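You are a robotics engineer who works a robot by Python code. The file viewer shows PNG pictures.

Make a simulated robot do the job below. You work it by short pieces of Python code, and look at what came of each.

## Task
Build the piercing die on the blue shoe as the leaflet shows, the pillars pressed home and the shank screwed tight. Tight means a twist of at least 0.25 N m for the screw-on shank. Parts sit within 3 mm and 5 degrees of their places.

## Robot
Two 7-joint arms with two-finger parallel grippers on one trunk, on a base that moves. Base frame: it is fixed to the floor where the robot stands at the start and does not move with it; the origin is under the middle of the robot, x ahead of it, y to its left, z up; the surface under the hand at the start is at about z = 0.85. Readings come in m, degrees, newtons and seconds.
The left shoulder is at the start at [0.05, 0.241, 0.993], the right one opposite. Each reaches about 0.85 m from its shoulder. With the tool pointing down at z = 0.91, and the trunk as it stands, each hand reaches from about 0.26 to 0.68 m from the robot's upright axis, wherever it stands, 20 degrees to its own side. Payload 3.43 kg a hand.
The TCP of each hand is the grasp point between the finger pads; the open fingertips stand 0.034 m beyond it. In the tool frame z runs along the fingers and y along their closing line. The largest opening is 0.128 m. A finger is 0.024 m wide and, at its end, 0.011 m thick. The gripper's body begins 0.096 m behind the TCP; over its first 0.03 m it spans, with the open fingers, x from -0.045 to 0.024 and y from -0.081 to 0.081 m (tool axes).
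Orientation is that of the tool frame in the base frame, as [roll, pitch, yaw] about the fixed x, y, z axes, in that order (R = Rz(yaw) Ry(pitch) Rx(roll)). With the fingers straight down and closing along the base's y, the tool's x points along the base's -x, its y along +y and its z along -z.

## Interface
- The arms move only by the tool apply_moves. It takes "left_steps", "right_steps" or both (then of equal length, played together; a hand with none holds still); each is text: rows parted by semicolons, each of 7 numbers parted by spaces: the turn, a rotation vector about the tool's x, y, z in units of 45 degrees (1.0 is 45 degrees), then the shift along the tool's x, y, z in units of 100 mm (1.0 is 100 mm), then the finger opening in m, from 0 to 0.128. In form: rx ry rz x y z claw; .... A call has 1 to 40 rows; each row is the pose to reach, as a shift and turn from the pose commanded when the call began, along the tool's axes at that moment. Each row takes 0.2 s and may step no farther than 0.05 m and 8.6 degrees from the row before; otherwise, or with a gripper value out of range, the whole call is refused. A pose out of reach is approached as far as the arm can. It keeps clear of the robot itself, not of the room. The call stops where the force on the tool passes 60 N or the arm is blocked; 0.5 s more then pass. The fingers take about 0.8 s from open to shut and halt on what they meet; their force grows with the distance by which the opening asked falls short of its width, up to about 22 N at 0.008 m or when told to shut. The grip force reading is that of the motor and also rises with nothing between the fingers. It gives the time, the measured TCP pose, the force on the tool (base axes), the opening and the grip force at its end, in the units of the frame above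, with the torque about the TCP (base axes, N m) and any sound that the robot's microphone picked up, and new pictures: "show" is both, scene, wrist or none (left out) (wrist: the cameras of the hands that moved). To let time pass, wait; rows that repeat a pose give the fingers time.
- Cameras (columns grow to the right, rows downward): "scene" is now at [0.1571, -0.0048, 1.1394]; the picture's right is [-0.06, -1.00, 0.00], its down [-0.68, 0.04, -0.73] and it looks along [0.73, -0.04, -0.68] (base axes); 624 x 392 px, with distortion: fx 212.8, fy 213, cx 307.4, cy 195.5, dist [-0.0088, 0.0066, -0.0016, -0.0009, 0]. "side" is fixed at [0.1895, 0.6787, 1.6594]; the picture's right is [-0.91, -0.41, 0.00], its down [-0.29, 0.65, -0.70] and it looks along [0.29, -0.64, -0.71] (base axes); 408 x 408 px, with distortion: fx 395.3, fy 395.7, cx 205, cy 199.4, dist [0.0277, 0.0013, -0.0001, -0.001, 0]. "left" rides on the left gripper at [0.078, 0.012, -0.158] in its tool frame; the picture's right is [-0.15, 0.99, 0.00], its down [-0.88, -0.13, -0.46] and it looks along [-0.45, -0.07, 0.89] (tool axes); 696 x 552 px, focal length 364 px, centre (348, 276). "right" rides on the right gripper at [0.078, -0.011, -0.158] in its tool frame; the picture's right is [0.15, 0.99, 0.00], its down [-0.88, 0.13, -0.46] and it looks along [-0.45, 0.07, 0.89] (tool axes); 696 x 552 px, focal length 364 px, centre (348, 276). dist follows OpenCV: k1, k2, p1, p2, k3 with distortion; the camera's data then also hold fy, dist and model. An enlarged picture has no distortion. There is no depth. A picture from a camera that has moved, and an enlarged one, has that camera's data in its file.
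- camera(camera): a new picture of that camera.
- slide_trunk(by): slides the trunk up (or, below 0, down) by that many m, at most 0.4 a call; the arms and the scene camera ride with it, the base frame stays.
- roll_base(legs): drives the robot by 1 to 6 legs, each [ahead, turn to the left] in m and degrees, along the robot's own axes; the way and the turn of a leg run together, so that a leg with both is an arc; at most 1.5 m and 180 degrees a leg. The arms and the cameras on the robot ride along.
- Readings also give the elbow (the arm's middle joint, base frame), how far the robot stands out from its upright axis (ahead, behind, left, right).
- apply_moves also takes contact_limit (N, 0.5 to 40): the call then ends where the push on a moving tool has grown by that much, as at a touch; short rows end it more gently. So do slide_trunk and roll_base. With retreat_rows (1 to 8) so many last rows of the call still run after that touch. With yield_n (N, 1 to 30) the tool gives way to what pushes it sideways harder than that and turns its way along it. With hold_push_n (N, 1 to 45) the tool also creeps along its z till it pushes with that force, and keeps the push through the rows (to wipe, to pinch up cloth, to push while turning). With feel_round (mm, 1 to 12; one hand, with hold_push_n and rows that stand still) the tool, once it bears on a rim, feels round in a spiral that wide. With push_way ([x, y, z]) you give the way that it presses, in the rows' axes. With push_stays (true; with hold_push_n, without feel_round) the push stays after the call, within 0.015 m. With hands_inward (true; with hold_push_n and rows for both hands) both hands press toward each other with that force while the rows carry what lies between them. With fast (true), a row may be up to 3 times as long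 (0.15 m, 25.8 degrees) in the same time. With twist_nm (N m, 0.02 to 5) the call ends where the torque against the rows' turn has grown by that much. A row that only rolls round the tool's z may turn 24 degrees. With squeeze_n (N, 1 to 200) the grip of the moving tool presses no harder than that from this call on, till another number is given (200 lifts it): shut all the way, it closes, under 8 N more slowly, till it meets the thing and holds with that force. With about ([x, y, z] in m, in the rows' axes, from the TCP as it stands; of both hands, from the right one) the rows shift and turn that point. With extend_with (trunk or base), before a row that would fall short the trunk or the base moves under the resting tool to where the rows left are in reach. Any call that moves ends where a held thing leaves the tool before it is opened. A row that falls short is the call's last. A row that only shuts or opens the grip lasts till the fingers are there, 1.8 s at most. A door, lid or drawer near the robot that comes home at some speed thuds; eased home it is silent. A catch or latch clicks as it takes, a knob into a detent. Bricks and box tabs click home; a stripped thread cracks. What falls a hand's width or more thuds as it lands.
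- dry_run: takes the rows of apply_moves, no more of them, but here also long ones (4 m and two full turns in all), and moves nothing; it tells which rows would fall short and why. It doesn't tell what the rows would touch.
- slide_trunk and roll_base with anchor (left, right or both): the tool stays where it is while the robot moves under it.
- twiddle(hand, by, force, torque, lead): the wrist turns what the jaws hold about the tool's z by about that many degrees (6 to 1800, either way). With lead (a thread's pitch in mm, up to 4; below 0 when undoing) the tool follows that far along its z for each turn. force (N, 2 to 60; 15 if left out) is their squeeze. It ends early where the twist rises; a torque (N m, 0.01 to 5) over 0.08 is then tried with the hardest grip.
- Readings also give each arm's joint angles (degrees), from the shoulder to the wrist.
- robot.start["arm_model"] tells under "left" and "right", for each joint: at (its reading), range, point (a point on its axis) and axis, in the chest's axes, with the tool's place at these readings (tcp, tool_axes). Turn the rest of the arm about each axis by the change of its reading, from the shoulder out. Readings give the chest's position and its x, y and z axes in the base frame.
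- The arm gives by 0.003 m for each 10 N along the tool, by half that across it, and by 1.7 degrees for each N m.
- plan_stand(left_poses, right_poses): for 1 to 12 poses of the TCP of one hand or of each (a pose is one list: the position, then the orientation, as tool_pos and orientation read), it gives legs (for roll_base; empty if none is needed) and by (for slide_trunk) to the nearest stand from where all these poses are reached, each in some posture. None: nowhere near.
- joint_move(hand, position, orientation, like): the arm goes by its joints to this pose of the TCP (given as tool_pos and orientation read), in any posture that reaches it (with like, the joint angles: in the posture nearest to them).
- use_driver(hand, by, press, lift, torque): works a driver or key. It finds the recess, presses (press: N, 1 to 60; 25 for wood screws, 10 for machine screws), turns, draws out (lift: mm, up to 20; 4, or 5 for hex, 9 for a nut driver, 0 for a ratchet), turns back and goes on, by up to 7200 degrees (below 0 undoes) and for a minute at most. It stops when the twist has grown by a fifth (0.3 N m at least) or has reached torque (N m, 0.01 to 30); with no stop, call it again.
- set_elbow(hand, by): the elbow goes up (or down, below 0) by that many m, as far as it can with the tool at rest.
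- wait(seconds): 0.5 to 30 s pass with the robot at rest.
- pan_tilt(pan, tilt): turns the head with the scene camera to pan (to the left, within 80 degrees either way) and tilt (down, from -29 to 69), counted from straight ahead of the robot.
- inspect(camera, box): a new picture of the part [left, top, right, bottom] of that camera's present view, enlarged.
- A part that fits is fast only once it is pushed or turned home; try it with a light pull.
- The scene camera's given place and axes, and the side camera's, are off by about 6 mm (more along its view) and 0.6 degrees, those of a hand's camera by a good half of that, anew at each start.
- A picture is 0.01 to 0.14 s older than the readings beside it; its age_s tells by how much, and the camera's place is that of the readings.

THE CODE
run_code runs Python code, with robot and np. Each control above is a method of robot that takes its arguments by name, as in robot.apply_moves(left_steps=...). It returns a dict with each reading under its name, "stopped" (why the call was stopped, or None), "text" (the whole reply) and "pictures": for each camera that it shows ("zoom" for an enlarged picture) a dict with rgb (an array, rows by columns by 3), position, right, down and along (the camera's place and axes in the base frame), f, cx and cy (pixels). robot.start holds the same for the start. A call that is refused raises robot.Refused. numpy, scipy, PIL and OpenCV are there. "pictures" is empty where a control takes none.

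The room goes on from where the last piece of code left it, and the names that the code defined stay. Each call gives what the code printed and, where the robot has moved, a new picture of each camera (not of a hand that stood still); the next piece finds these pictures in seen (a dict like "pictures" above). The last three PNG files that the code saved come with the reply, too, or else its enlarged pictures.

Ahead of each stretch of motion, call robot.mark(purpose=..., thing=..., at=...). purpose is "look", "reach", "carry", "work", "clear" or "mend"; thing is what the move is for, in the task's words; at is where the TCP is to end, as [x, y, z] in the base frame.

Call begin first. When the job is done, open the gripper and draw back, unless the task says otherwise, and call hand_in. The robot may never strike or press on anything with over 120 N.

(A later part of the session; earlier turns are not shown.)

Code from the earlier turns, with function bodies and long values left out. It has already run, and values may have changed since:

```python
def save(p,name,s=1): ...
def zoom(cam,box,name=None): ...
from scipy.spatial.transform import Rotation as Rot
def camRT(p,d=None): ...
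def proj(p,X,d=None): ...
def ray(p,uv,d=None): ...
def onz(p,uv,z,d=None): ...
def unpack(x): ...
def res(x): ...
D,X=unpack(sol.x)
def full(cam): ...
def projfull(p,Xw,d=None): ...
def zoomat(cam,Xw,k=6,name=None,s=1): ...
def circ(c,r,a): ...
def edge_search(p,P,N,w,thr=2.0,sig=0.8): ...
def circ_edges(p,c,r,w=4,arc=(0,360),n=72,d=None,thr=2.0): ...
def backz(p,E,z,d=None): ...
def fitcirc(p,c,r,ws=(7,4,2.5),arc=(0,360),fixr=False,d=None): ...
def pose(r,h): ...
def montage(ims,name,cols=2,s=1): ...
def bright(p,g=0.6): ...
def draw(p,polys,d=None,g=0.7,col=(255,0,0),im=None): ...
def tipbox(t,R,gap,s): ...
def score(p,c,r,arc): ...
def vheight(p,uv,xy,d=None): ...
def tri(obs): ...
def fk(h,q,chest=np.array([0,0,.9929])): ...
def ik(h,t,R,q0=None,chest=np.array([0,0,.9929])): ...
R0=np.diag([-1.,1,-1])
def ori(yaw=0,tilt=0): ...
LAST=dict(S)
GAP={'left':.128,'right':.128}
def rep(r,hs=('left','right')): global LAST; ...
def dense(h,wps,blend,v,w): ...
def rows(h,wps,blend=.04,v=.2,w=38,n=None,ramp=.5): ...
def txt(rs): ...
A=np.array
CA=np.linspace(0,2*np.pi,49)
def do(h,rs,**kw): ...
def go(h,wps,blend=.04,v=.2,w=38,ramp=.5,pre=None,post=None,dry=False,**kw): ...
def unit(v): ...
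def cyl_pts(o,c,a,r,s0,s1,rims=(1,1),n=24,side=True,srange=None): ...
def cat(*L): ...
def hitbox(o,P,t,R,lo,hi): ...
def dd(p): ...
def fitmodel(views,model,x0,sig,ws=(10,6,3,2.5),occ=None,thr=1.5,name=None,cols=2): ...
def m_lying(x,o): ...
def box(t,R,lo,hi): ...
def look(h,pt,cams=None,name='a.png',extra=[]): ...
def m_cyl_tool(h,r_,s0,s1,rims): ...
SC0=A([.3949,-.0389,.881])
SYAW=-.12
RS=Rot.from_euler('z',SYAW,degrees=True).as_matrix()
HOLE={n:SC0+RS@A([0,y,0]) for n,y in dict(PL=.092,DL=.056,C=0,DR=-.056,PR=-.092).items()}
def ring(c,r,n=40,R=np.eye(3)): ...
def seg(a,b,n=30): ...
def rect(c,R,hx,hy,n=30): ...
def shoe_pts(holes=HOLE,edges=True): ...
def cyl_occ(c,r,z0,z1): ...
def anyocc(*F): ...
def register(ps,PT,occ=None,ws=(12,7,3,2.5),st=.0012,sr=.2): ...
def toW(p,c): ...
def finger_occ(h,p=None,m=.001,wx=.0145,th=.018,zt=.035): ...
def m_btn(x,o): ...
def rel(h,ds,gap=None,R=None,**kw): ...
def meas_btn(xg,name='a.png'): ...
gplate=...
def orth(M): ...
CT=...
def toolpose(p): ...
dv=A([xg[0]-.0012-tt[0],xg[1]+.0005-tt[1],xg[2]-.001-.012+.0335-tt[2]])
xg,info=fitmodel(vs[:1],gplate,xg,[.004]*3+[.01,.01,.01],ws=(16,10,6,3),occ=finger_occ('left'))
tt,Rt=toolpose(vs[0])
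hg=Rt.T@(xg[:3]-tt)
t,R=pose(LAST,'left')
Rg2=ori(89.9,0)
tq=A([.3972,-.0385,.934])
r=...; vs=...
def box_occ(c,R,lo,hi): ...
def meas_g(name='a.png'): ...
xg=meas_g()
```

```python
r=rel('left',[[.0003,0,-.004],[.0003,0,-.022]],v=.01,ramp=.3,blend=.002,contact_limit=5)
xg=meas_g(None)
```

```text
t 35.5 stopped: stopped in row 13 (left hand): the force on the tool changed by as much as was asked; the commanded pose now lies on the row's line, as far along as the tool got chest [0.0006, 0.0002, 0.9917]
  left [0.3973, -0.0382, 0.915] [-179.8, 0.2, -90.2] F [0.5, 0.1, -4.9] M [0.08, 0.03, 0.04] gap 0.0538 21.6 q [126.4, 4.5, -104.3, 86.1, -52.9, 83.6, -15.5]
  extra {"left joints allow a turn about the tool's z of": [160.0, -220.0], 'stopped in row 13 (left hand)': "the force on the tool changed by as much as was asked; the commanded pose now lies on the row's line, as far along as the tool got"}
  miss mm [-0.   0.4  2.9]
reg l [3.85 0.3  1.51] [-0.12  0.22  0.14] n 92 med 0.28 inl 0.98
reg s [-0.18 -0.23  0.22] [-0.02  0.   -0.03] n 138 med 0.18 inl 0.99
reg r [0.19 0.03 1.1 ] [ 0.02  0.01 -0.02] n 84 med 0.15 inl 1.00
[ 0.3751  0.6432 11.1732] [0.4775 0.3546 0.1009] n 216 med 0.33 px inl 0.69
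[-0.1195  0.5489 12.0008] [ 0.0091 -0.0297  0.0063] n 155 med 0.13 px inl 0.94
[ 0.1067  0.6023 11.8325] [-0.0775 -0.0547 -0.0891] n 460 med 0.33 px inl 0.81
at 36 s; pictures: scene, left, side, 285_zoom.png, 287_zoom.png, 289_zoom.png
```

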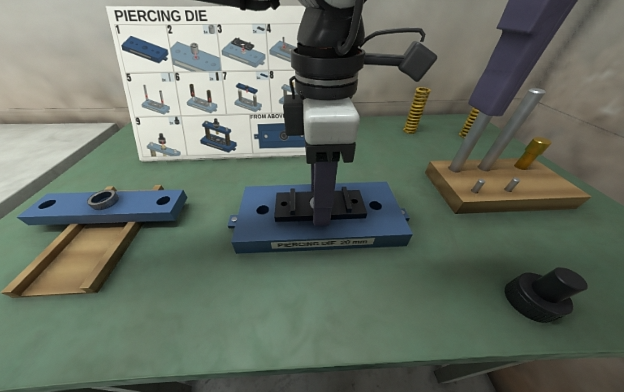

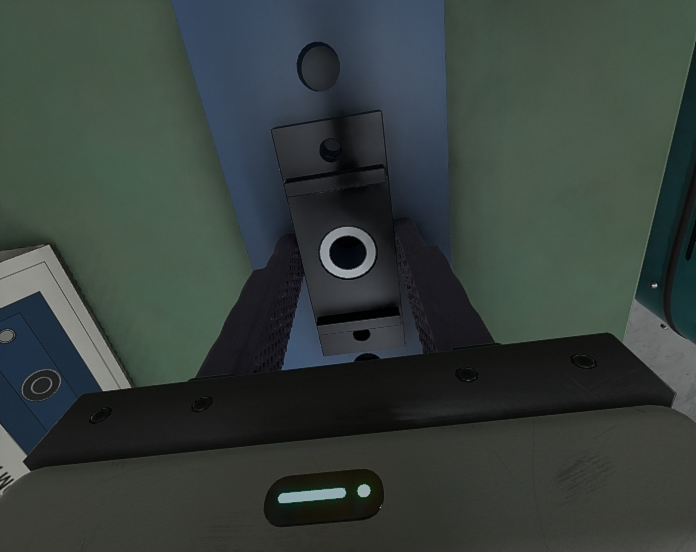

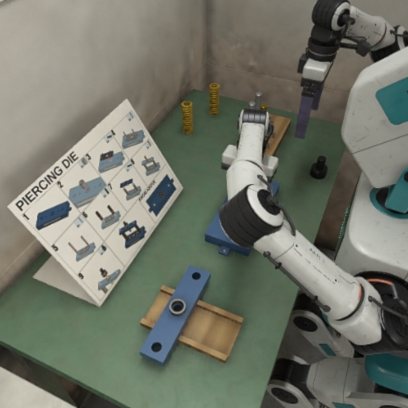

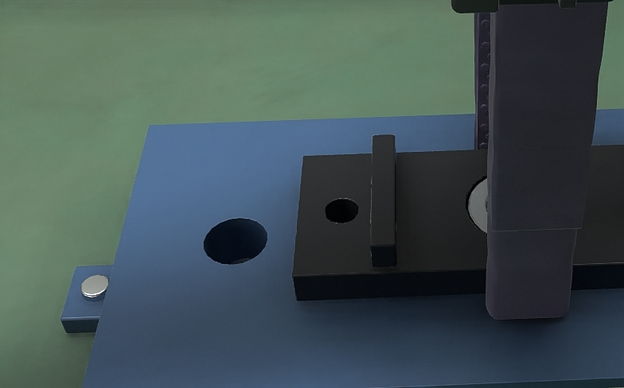

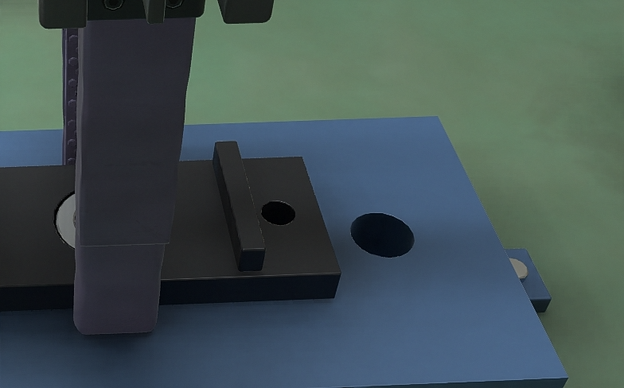

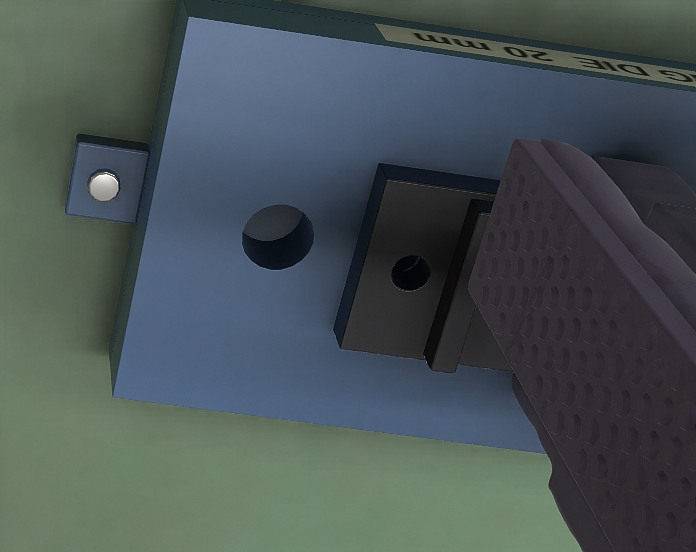

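```python
r=rel('left',[[0,-.0006,0],[0,-.0006,-.0006]],v=.004,ramp=.1,blend=.0001)
xg=meas_g('a.png'); save(np.zeros((8,8,3),np.uint8),'a.png')
```

```text
t 36.1 stopped: None chest [0.0007, 0.0003, 0.9917]
  left [0.3969, -0.0386, 0.9145] [-179.9, 0.3, -90.2] F [-0.2, -0.3, -5.0] M [0.08, 0.05, -0.02] gap 0.0538 21.9 q [126.3, 4.2, -104.3, 85.8, -52.9, 83.7, -15.5]
  extra {"left joints allow a turn about the tool's z of": [160.0, -220.0]}
  miss mm [-0.4  0.2  0.1]
reg l [ 2.57 -1.55  1.35] [0.12 0.18 0.18] n 84 med 0.22 inl 0.96
reg s [-0.17 -0.3   0.25] [-0.01 -0.   -0.03] n 143 med 0.18 inl 0.99
reg r [0.2  0.07 1.03] [ 0.04  0.01 -0.03] n 84 med 0.13 inl 1.00
[ 0.6195 -0.0919  9.559 ] [ 1.3867  0.1382 -0.1683] n 251 med 0.66 px inl 0.63
[ 0.2393 -0.4029 11.8504] [0.1628 0.0596 0.0926] n 169 med 0.15 px inl 0.88
[ 0.4431 -0.3079 11.6734] [-0.1414  0.039  -0.1567] n 465 med 0.34 px inl 0.82
at 36 s; pictures: scene, side, a.png
```

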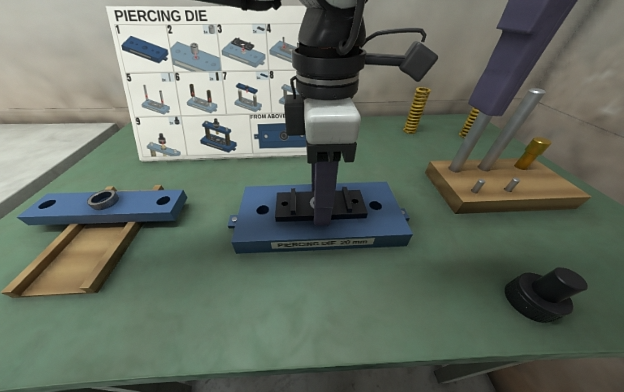

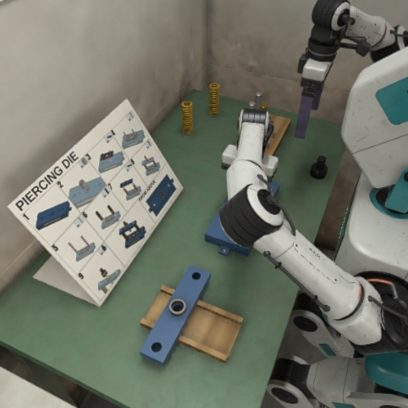

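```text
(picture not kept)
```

```python
def go2(wl,wr,blend=.04,v=.2,w=38,dry=False,**kw):
    n=max(len(rows('left',wl,blend,v,w)),len(rows('right',wr,blend,v,w)))
    a=rows('left',wl,blend,v,w,n=n); b=rows('right',wr,blend,v,w,n=n)
    if dry: r=robot.dry_run(left_steps=txt(a),right_steps=txt(b)); print(n,r['text']); return r
    r=robot.apply_moves(left_steps=txt(a),right_steps=txt(b),**kw); GAP['left']=a[-1][6]; GAP['right']=b[-1][6]; rep(r); return r
robot.mark(purpose='clear',thing='guide plate',at=LAST['left_tool_pos'])
r=do('left',[np.r_[np.zeros(6),.07]])
t,R=pose(LAST,'left')
wl=[(t+[0,0,.06],R,.072),(A([.421,.309,.96]),ori(89.65,0),.072)]
wr=[(A([.415,-.3143,1.0]),R0,.03),(A([.4199,-.3143,.95]),R0,.03)]
r=go2(wl,wr,dry=True)
if 'every row' in r['text']:
    robot.mark(purpose='reach',thing='first dowel',at=[.4199,-.3143,.9205])
    r=go2(wl,wr,blend=.03)
    vs=look('right',X['d1'],[('right',3),('scene',6),('side',6)],extra=[circ(X['d1'],.005,CA)])
```

```text
t 36.9 stopped: None chest [0.0004, 0.0003, 0.9918]
  left [0.3985, -0.0396, 0.9145] [-179.9, 0.2, -90.2] F [0.9, -0.1, 0.9] M [0.01, 0.05, 0.02] gap 0.0699 0.1 q [126.2, 4.2, -104.3, 85.8, -53.0, 83.6, -15.5]
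  extra {'left_mean force': [0.56, -0.01, -1.13], 'right_mean force': [0.15, -0.31, 0.14], "left joints allow a turn about the tool's z of": [160.0, -220.0]}
  miss mm [ 1.6 -1.   0. ]
13 every row is in reach
t 39.9 stopped: None chest [0.0004, 0.0003, 0.9916]
  left [0.4196, 0.31, 0.9601] [-179.9, -0.4, -90.3] F [0.4, 0.0, 0.1] M [0.01, -0.01, 0.0] gap 0.0731 0.1 q [133.1, 56.6, -109.0, 99.0, -64.2, 103.5, -48.6]
  right [0.4215, -0.3151, 0.9504] [179.8, -0.1, 179.7] F [0.5, 0.4, 0.1] M [-0.02, 0.03, 0.03] gap 0.0316 0.0 q [133.4, 57.0, -111.1, 99.2, -64.8, 102.2, -139.1]
  extra {"left joints allow a turn about the tool's z of": [120.0, -230.0], "right joints allow a turn about the tool's z of": [320.0, -30.0]}
at 40 s; pictures: scene, right, left, side, a.png
```

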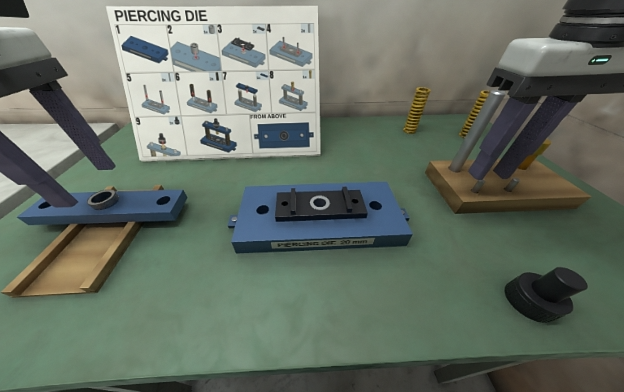

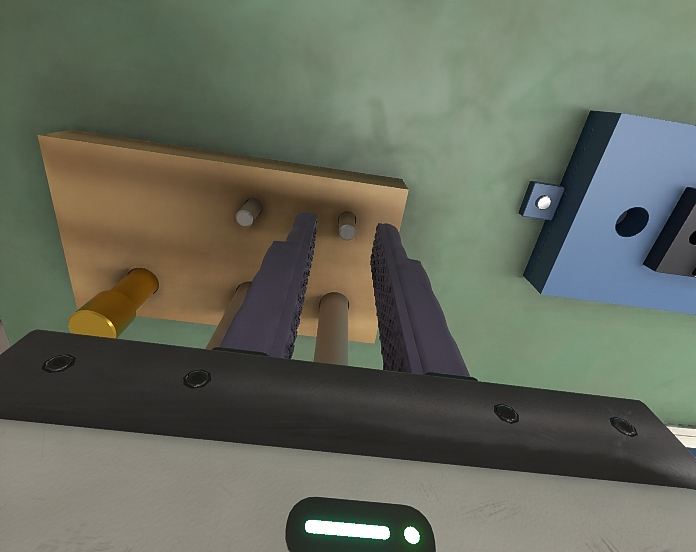

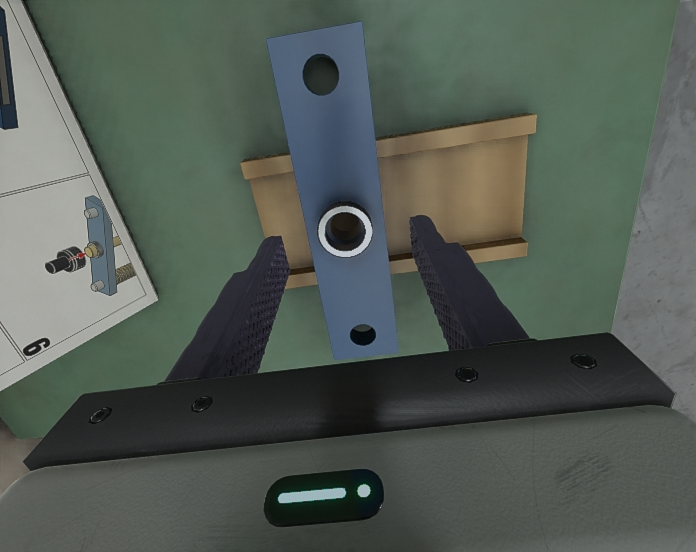

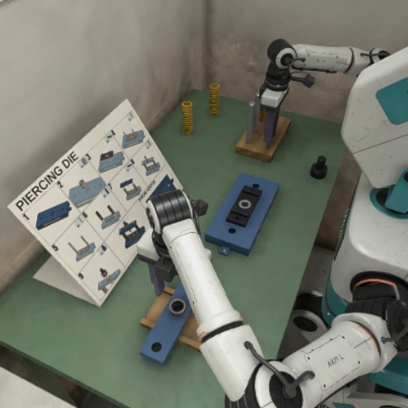

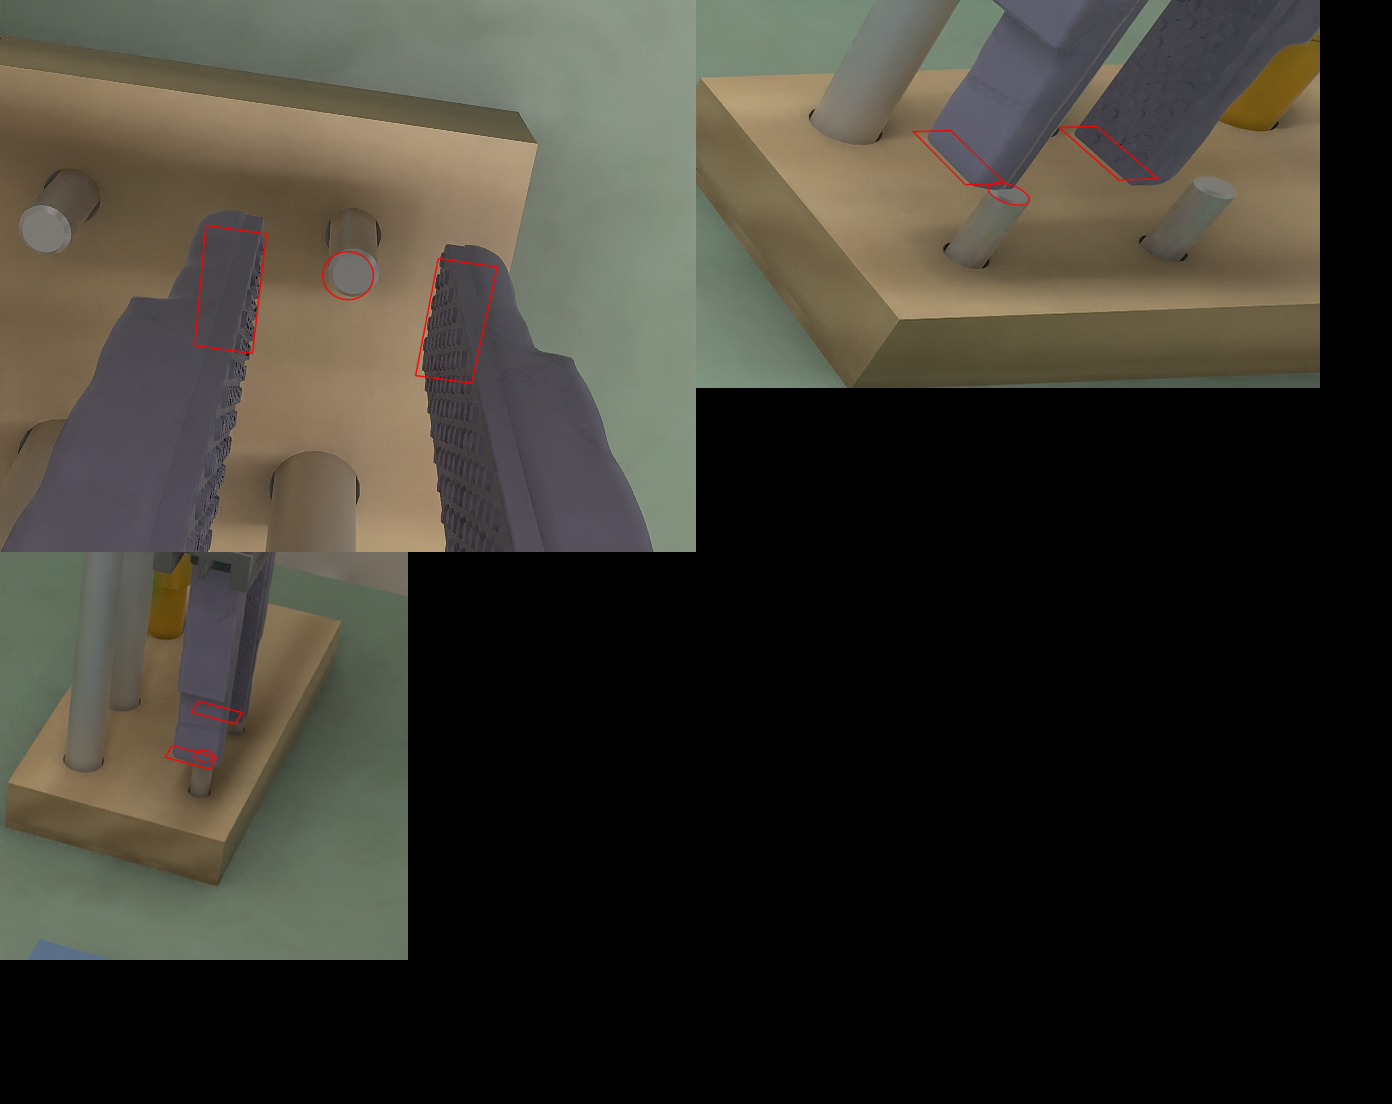

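```python
p=vs[0]; tt,Rt=toolpose(p); print(tt,Rot.from_matrix(Rt).as_euler('xyz',degrees=True))
print('finger corners',[Rt.T@(q-tt) for q in backz(p,[[263,218],[447,245]],tt[2]-.033)])
c=backz(p,[[353,274.5]],.9036)[0]; print(c)
dv=A([c[0]+.001-tt[0],c[1]-tt[1],.9025-.016+.034-tt[2]]); print(dv)
r=rel('right',dv,gap=.022,R=R0,v=.05,ramp=.3)
r=do('right',[np.r_[np.zeros(6),.0]],squeeze_n=7)
vs=look('right',X['d1'],[('right',4),('scene',6)])
```

```text
[ 0.422  -0.3138  0.9491] [179.7893  -0.1669 179.6964]
finger corners [array([ 0.0153, -0.018 ,  0.033 ]), array([0.0151, 0.0157, 0.0331])]
[ 0.4195 -0.3134  0.9036]
[-0.0015  0.0004 -0.0286]
t 41.1 stopped: None chest [0.0004, 0.0003, 0.9916]
  right [0.42, -0.3144, 0.9205] [-179.6, -0.1, -179.8] F [0.9, -0.6, -0.1] M [0.01, 0.0, 0.05] gap 0.0217 0.1 q [130.8, 58.6, -111.7, 102.6, -67.3, 99.4, -138.3]
  extra {"right joints allow a turn about the tool's z of": [320.0, -30.0]}
  miss mm [ 0.   0.3 -1.3]
t 42.5 stopped: None chest [0.0004, 0.0003, 0.9916]
  right [0.4197, -0.3142, 0.921] [-179.7, 0.0, -179.8] F [0.4, 0.3, 0.1] M [-0.01, 0.0, -0.01] gap 0.0093 11.1 q [130.8, 58.7, -111.6, 102.8, -67.3, 99.4, -138.2]
  extra {'left_mean force': [0.1, -0.08, 0.03], 'right_mean force': [0.03, 0.01, 0.16], "right joints allow a turn about the tool's z of": [320.0, -30.0]}
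  miss mm [-0.3  0.2  0.5]
at 43 s; pictures: scene, right, side, a.png
```

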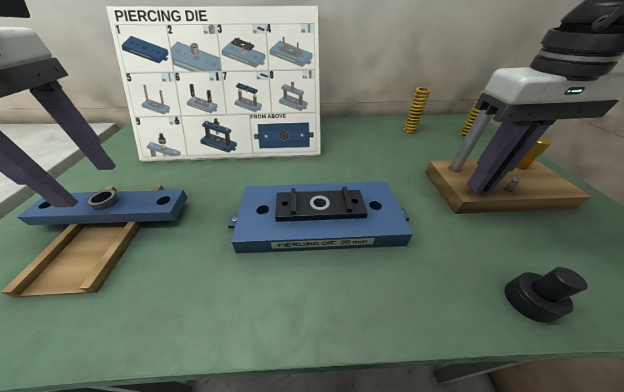

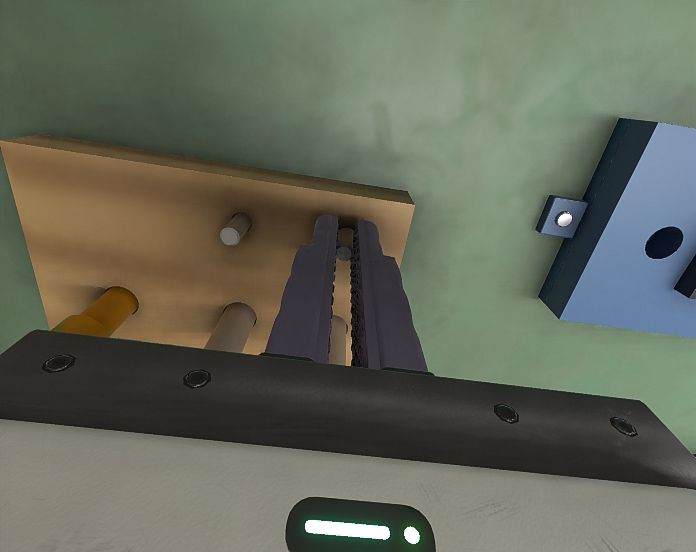

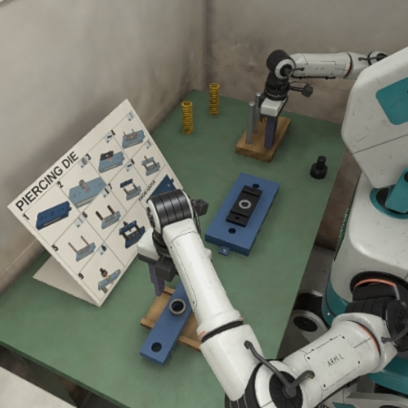

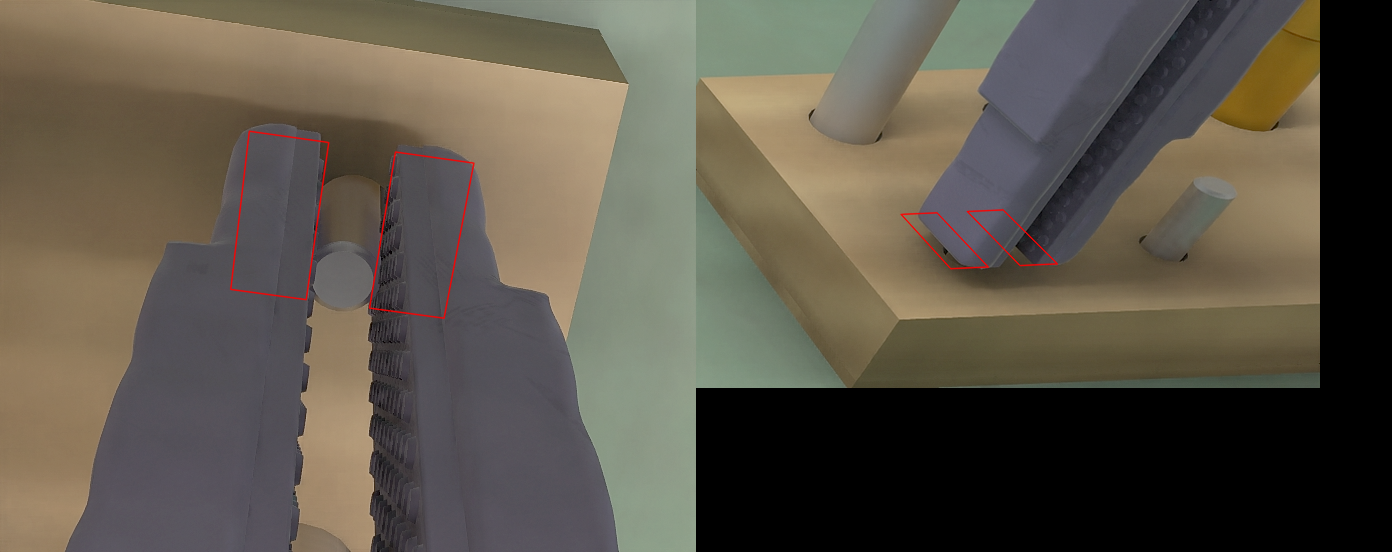

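```python
PTS=shoe_pts(['PL','PR']); gocc=box_occ(SC0,RS,(-.03,-.073,0),(.03,.073,.013))
def meas_g2():
    Sx=[zoomat('scene',X['C']+[0,.065,.01],5),zoomat('scene',X['C']+[0,-.065,.01],5)]; Dx=[zoomat('side',X['C']+[0,.04,0],6),zoomat('side',X['C']-[0,.04,0],6)]
    register(Sx,PTS,gocc); register(Dx,PTS,gocc)
    x,info=fitmodel(Sx+Dx,gplate,np.r_[SC0+[0,0,.0119],0,0,-.002],[.002,.002,.00002,.0001,.0001,.01],ws=(5,3,2)); print('guide plate',(x[:3]-SC0)*1000,np.degrees(x[5])-SYAW,info); return x
xg=meas_g2()
t,R=pose(LAST,'right'); tq=A([HOLE['DL'][0]+.0005,HOLE['DL'][1]+.0005,.9675])
robot.mark(purpose='carry',thing='first dowel',at=[float(tq[0]),float(tq[1]),.937])
r=go('right',[(t+[0,0,.07],R),(tq+[0,0,.025],R0),(tq,R0)],v=.14,blend=[.03,.018],squeeze_n=14)
vs=look('right',HOLE['DL']+[0,0,.03],[('right',4),('scene',6),('side',6)])
```

```text
reg s [-0.06 -0.6   0.34] [-0.07 -0.   -0.01] n 182 med 0.13 inl 0.99
reg d [-0.53  0.18  1.  ] [ 0.    0.04 -0.01] n 230 med 0.21 inl 1.00
guide plate [ 0.2039 -0.3007 11.8984] -0.054410493598907705 n 600 med 0.27 px inl 0.90
t 46.6 stopped: None chest [0.0004, 0.0003, 0.9922]
  right [0.3962, 0.0198, 0.9692] [-179.9, 0.2, -180.0] F [-0.4, 0.2, -1.3] M [-0.01, 0.0, 0.01] gap 0.0092 15.5 q [131.1, 7.4, -102.3, 83.8, -49.0, 89.6, -108.5]
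  extra {"right joints allow a turn about the tool's z of": [310.0, -70.0]}
  miss mm [0.7 2.2 1.7]
at 47 s; pictures: scene, right, side, a.png
```

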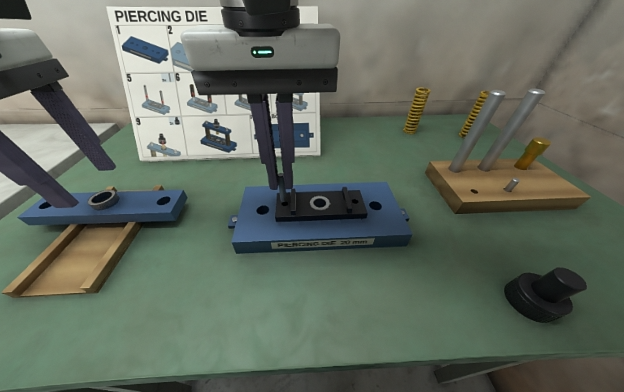

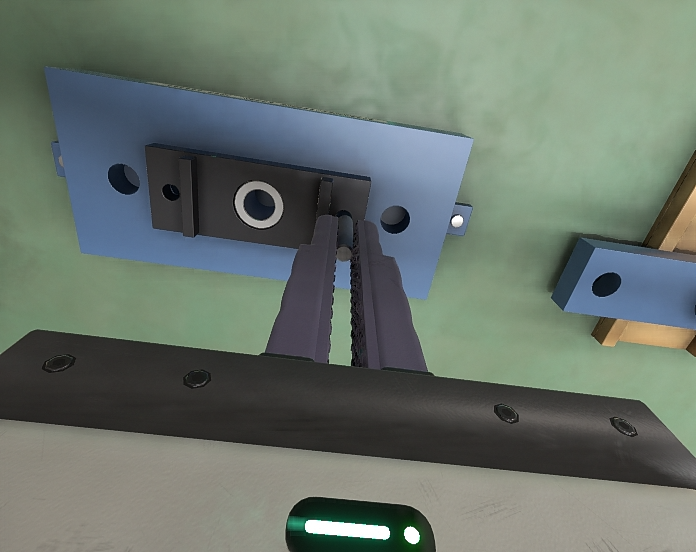

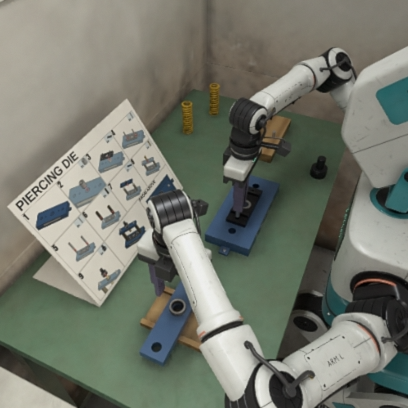

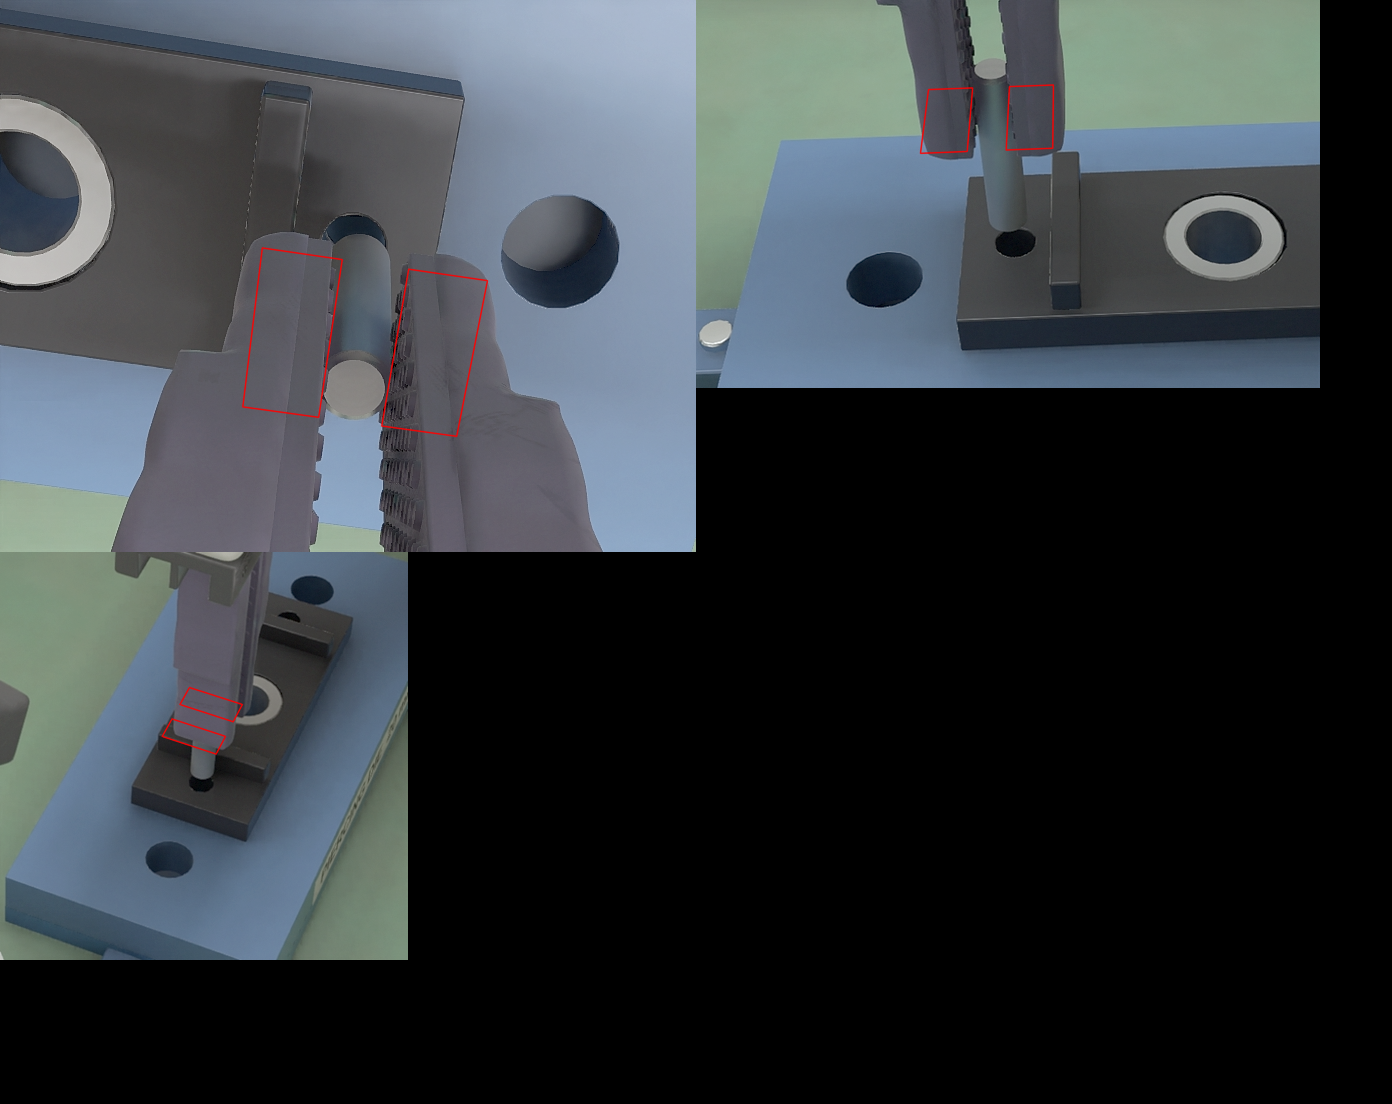

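```python
def pin_model(r_,L,ch,top=True,srange=None):
    def m(x,o):
        a=Rot.from_euler('xy',x[3:5]).as_matrix()[:,2]
        return cyl_pts(o,x[:3],a,r_,ch,L-ch,(1,2 if top else 0),srange=srange)
    return m
def regviews(h,pt,occ,k=4,holes=['PL','PR']):
    vs=[zoomat(h,pt,k),zoomat('scene',pt,6),zoomat('side',pt,6)]; PT=shoe_pts(holes)
    register([vs[0],zoomat(h,pt*[1,.5,1]+[0,SC0[1]/2,0],1.4)],PT,occ,ws=(20,10,5,2.5)); register([vs[1],zoomat('scene',SC0,3)],PT,occ); register([vs[2],zoomat('side',SC0,4.5)],PT,occ)
    return vs
def meas_dowel(hole,guess,name='a.png'):
    occ=anyocc(gocc,finger_occ('right',wx=.018,th=.022,zt=.038))
    vs=regviews('right',HOLE[hole]+[0,0,.03],occ)
    if guess is None: tt,Rt=toolpose(vs[0]); guess=toW(vs[0],tt+Rt@HD)
    elif callable(guess): guess=guess(vs)
    x,info=fitmodel(vs,pin_model(.005,.05,.001),np.r_[guess,0,0],[.003]*3+[.02]*2,occ=finger_occ('right',vs[0],-.0005,.013,.012,.035),ws=(8,5,3,2),name=name)
    print('tip',(x[:3]-HOLE[hole])*1000,np.degrees(x[3:]),info); return x,vs
def g_(vs):
    a=tri([(vs[0],(354,391)),(vs[1],(294,68))]); b=tri([(vs[0],(359,262)),(vs[1],(311,220)),(vs[2],(203,220))]); print(a,b); return b-[0,0,.001]
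xd,vs=meas_dowel('DL',g_)
def fromW(p,c):
    R1,t1=camRT(p,D[p['cam']]); R2,t2=camRT(p,p['d']); tt,Rt=toolpose(p); return Rt.T@(R1@(R2.T@(c-t2))+t1-tt)
HD=fromW(vs[0],xd[:3]); print(HD)
```

```text
reg r [-0.57 -0.35  0.65] [ 0.11 -0.08  0.02] n 155 med 0.19 inl 0.98
reg s [-0.11 -0.12  0.41] [-0.01 -0.01 -0.03] n 219 med 0.19 inl 0.99
reg d [-0.42  0.51  0.63] [ 0.02  0.03 -0.03] n 252 med 0.25 inl 0.98
[0.3971 0.0185 0.9499] [0.3949 0.0184 0.9022]
tip [ 0.1538  0.7471 20.2366] [0.0856 0.2817] n 164 med 0.22 px inl 0.94
[ 0.0017 -0.0011  0.0667]
at 47 s; pictures: a.png
```

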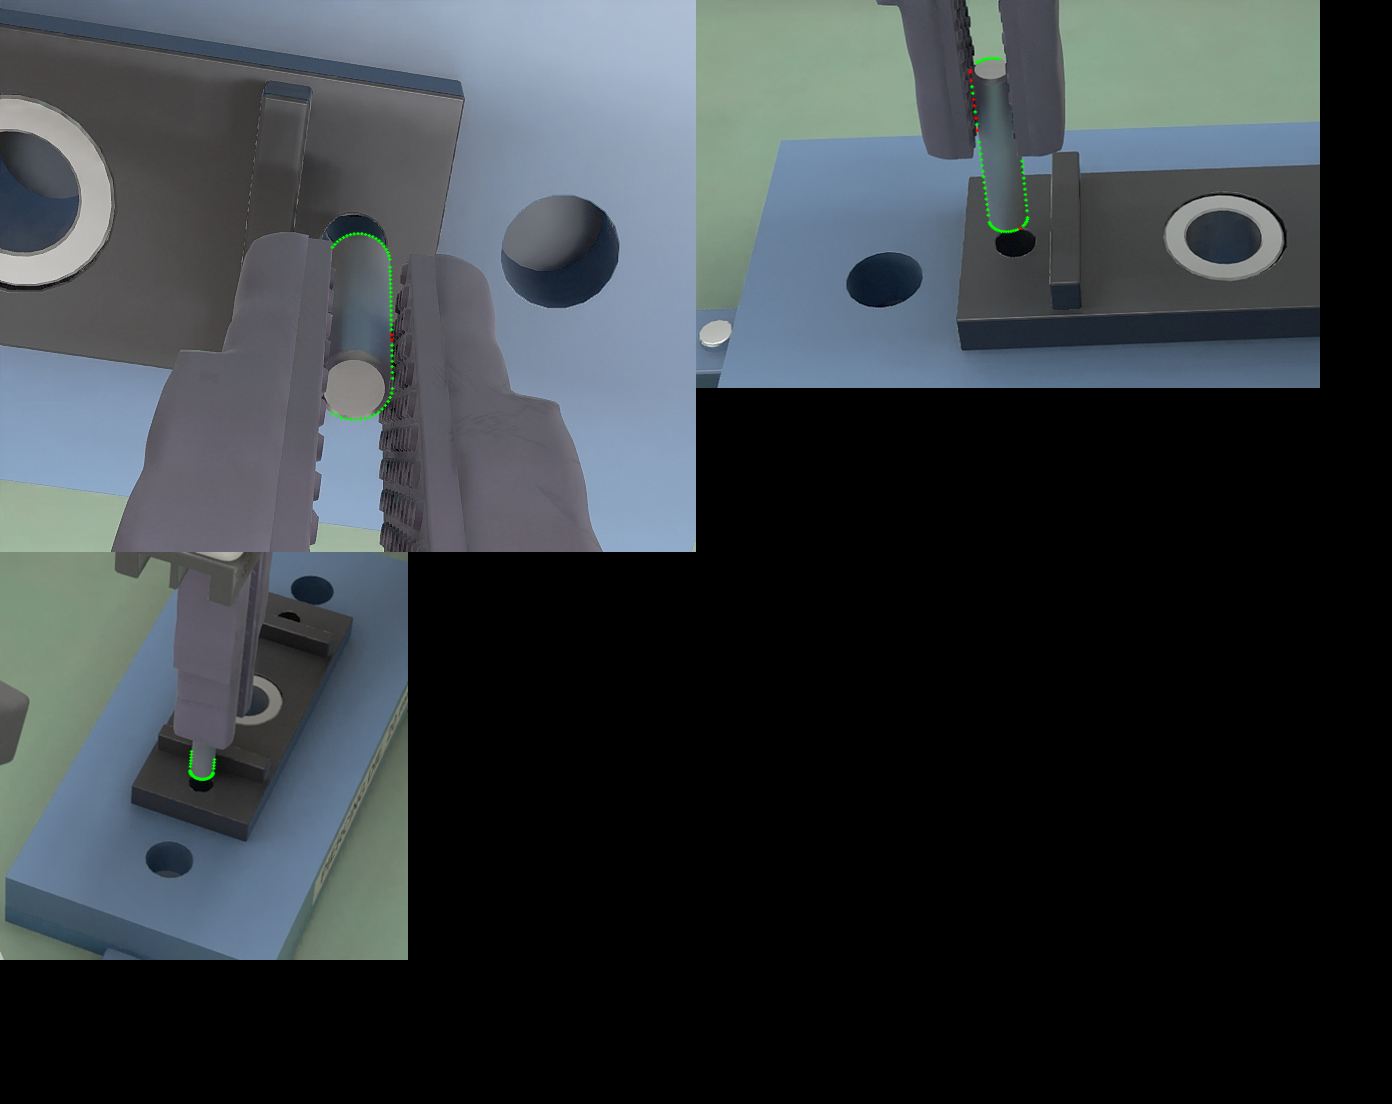

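```python
r=rel('right',[[-.00005,-.0009,-.004],[-.00005,-.0009,-.0308]],v=.011,ramp=.3,blend=.002,contact_limit=4)
xd,vs=meas_dowel('DL',None)
```

```text
t 50.1 stopped: None chest [0.0004, 0.0003, 0.9922]
  right [0.3954, 0.0181, 0.9392] [-179.9, 0.2, -180.0] F [-0.5, -0.2, -0.2] M [-0.02, 0.02, 0.0] gap 0.0092 15.3 q [128.9, 8.1, -103.6, 87.7, -51.4, 85.9, -106.7]
  extra {"right joints allow a turn about the tool's z of": [310.0, -70.0]}
  miss mm [-0.8 -0.8  0.8]
reg r [0.47 0.4  1.11] [ 0.09 -0.04  0.03] n 132 med 0.21 inl 1.00
reg s [-0.19 -0.11  0.4 ] [-0.01  0.   -0.04] n 204 med 0.23 inl 0.99
reg d [-0.37  0.51  0.59] [ 0.02  0.03 -0.04] n 249 med 0.25 inl 0.98
tip [  0.9051   0.1241 -10.3865] [ 0.4827 -0.3889] n 93 med 0.51 px inl 0.74
at 50 s; pictures: scene, right, side, a.png
```

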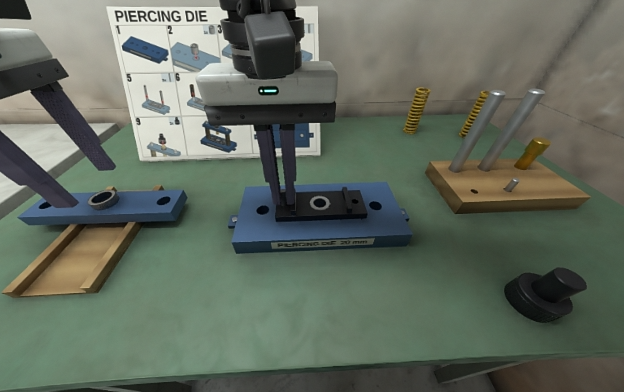

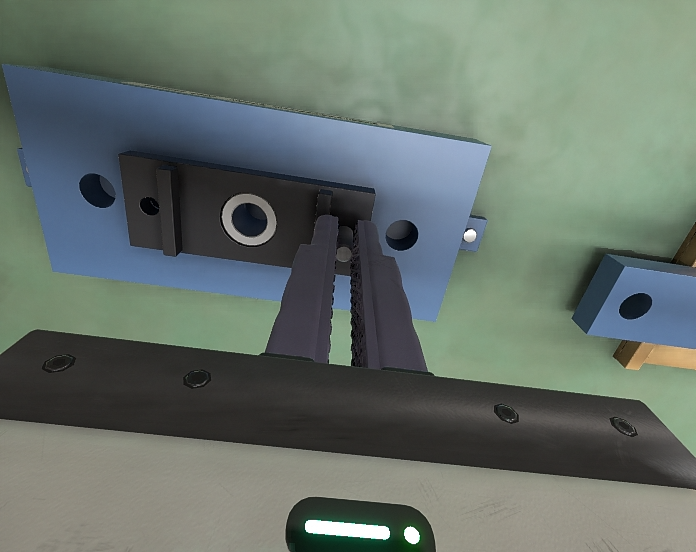

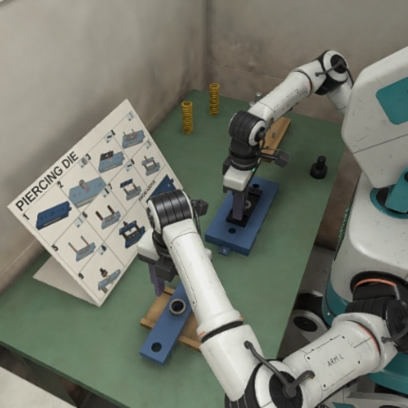

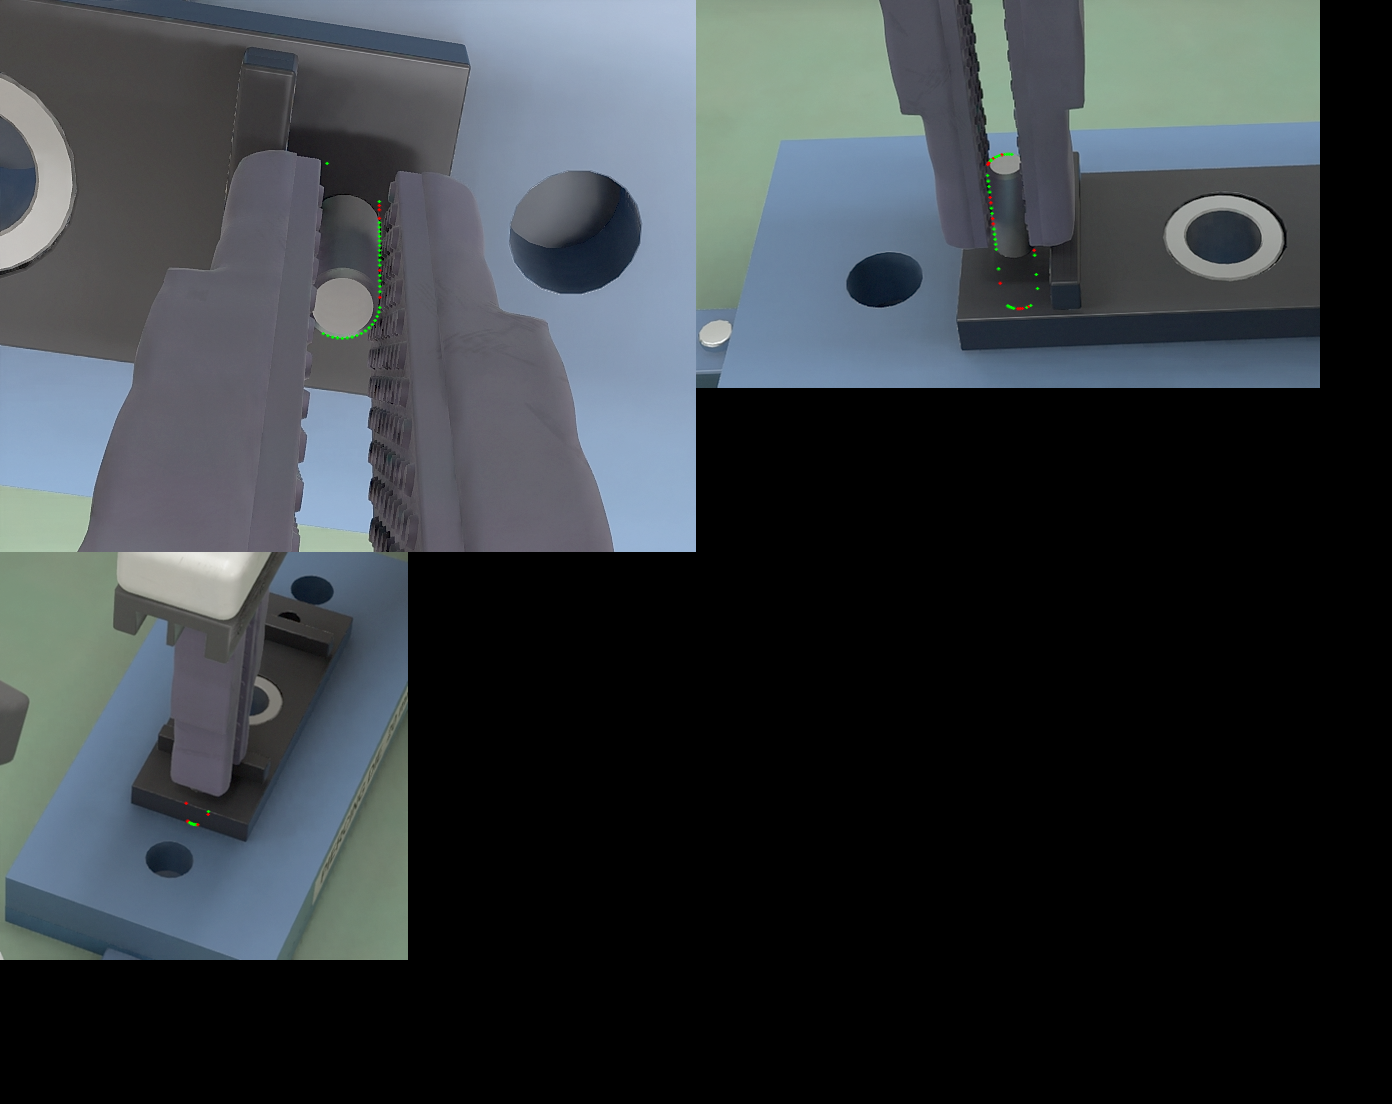

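```python
robot.mark(purpose='clear',thing='first dowel',at=LAST['right_tool_pos'])
r=do('right',[np.r_[np.zeros(6),.024]])
def top_height(p,c,r_,zs,arc=70):
    v=c-camRT(p,dd(p))[1]; a0=np.degrees(np.arctan2(v[1],v[0])); d0=D[p['cam']]; D[p['cam']]=dd(p)
    sc=[score(p,A([c[0],c[1],c[2]+z]),r_,(a0-arc,a0+arc)) for z in zs]; D[p['cam']]=d0; return round(zs[int(np.argmax(sc))]*1000,2),round(max(sc),1)
z=zoomat('scene',HOLE['DL']+[0,0,.03],6); register([z],PTS,gocc)
print(top_height(z,HOLE['DL'],.005,np.arange(.024,.045,.0002)))
save(draw(z,[circ(HOLE['DL']+[0,0,.029],.005,CA)],z['d']),'a.png')
```

```text
t 50.9 stopped: None chest [0.0004, 0.0003, 0.9922]
  right [0.3954, 0.0181, 0.9391] [-179.9, 0.2, -180.0] F [-0.1, -0.4, 1.0] M [-0.01, 0.02, 0.01] gap 0.0238 0.0 q [128.8, 8.1, -103.6, 87.7, -51.4, 85.9, -106.7]
  extra {'left_mean force': [0.0, 0.02, -0.15], 'right_mean force': [-0.12, 0.07, -0.29], "right joints allow a turn about the tool's z of": [310.0, -70.0]}
  miss mm [ 0.   0.  -0.1]
reg s [-0.2   0.13  0.04] [ 0.03  0.02 -0.01] n 66 med 0.20 inl 0.98
(np.float64(29.0), np.float64(42.5))
at 51 s; pictures: scene, right, side, a.png
```

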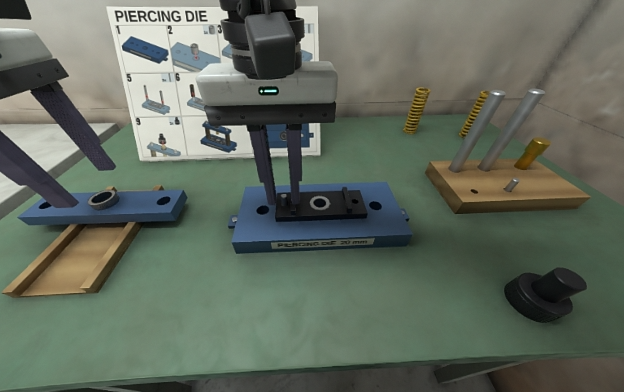

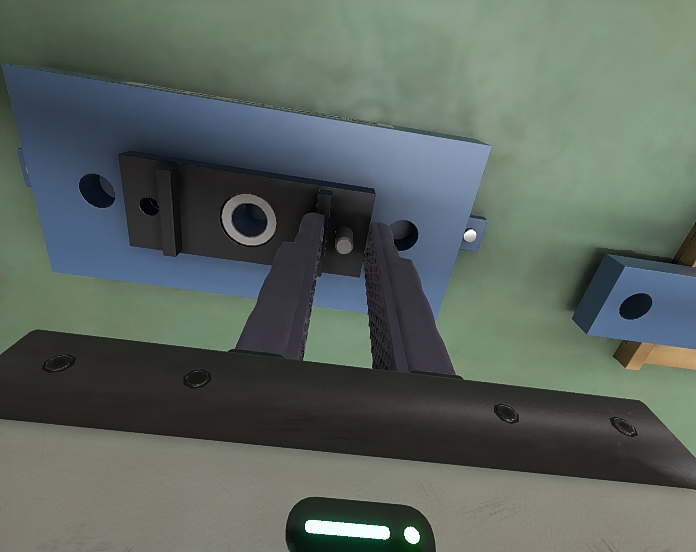

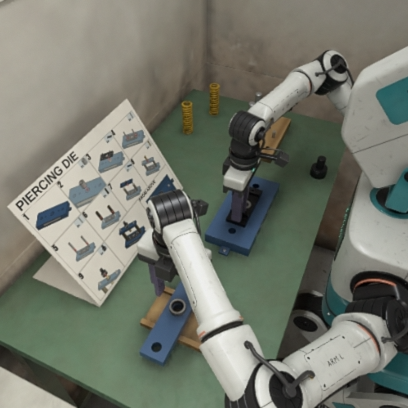

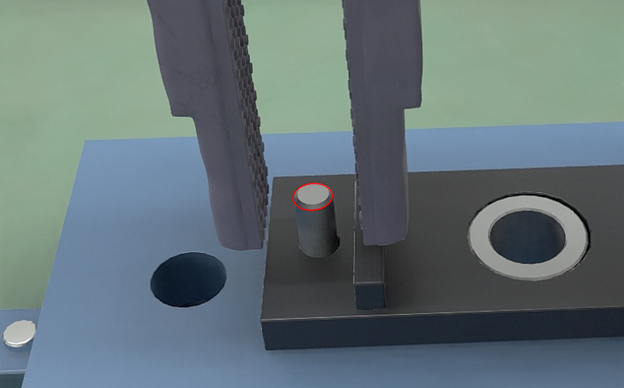

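```python
t,R=pose(LAST,'right'); tq=A([.4208,-.374,.946])
robot.mark(purpose='reach',thing='second dowel',at=[.4208,-.374,.9205])
r=go('right',[(t+[0,0,.04],R,.026),(tq+[0,0,.03],R0,.03),(tq,R0,.03)],blend=.025)
vs=look('right',X['d2'],[('right',3),('scene',6)],extra=[circ(X['d2'],.005,CA)])
p=vs[0]; tt,Rt=toolpose(p)
x,info=fitmodel([p],pin_model(.005,.05,.001,srange=(.03,.048)),np.r_[X['d2']+[-.0004,.0009,-.05],0,0],[.003,.003,.0001,.001,.001],occ=finger_occ('right'),name='b.png'); print(x,info,tt)
```

```text
t 54.2 stopped: None chest [0.0004, 0.0003, 0.9916]
  right [0.4216, -0.3768, 0.9429] [179.7, 0.1, -179.8] F [-0.5, -0.1, 0.3] M [-0.03, 0.03, 0.02] gap 0.0302 0.0 q [134.5, 63.6, -113.3, 96.0, -69.1, 104.9, -148.9]
  extra {"right joints allow a turn about the tool's z of": [320.0, -20.0]}
  miss mm [ 0.8 -2.8 -3.1]
[ 0.4204 -0.3744  0.8536 -0.      0.0001] n 75 med 0.48 px inl 0.68 [ 0.4227 -0.3764  0.9435]
at 54 s; pictures: scene, right, side, a.png, b.png
```

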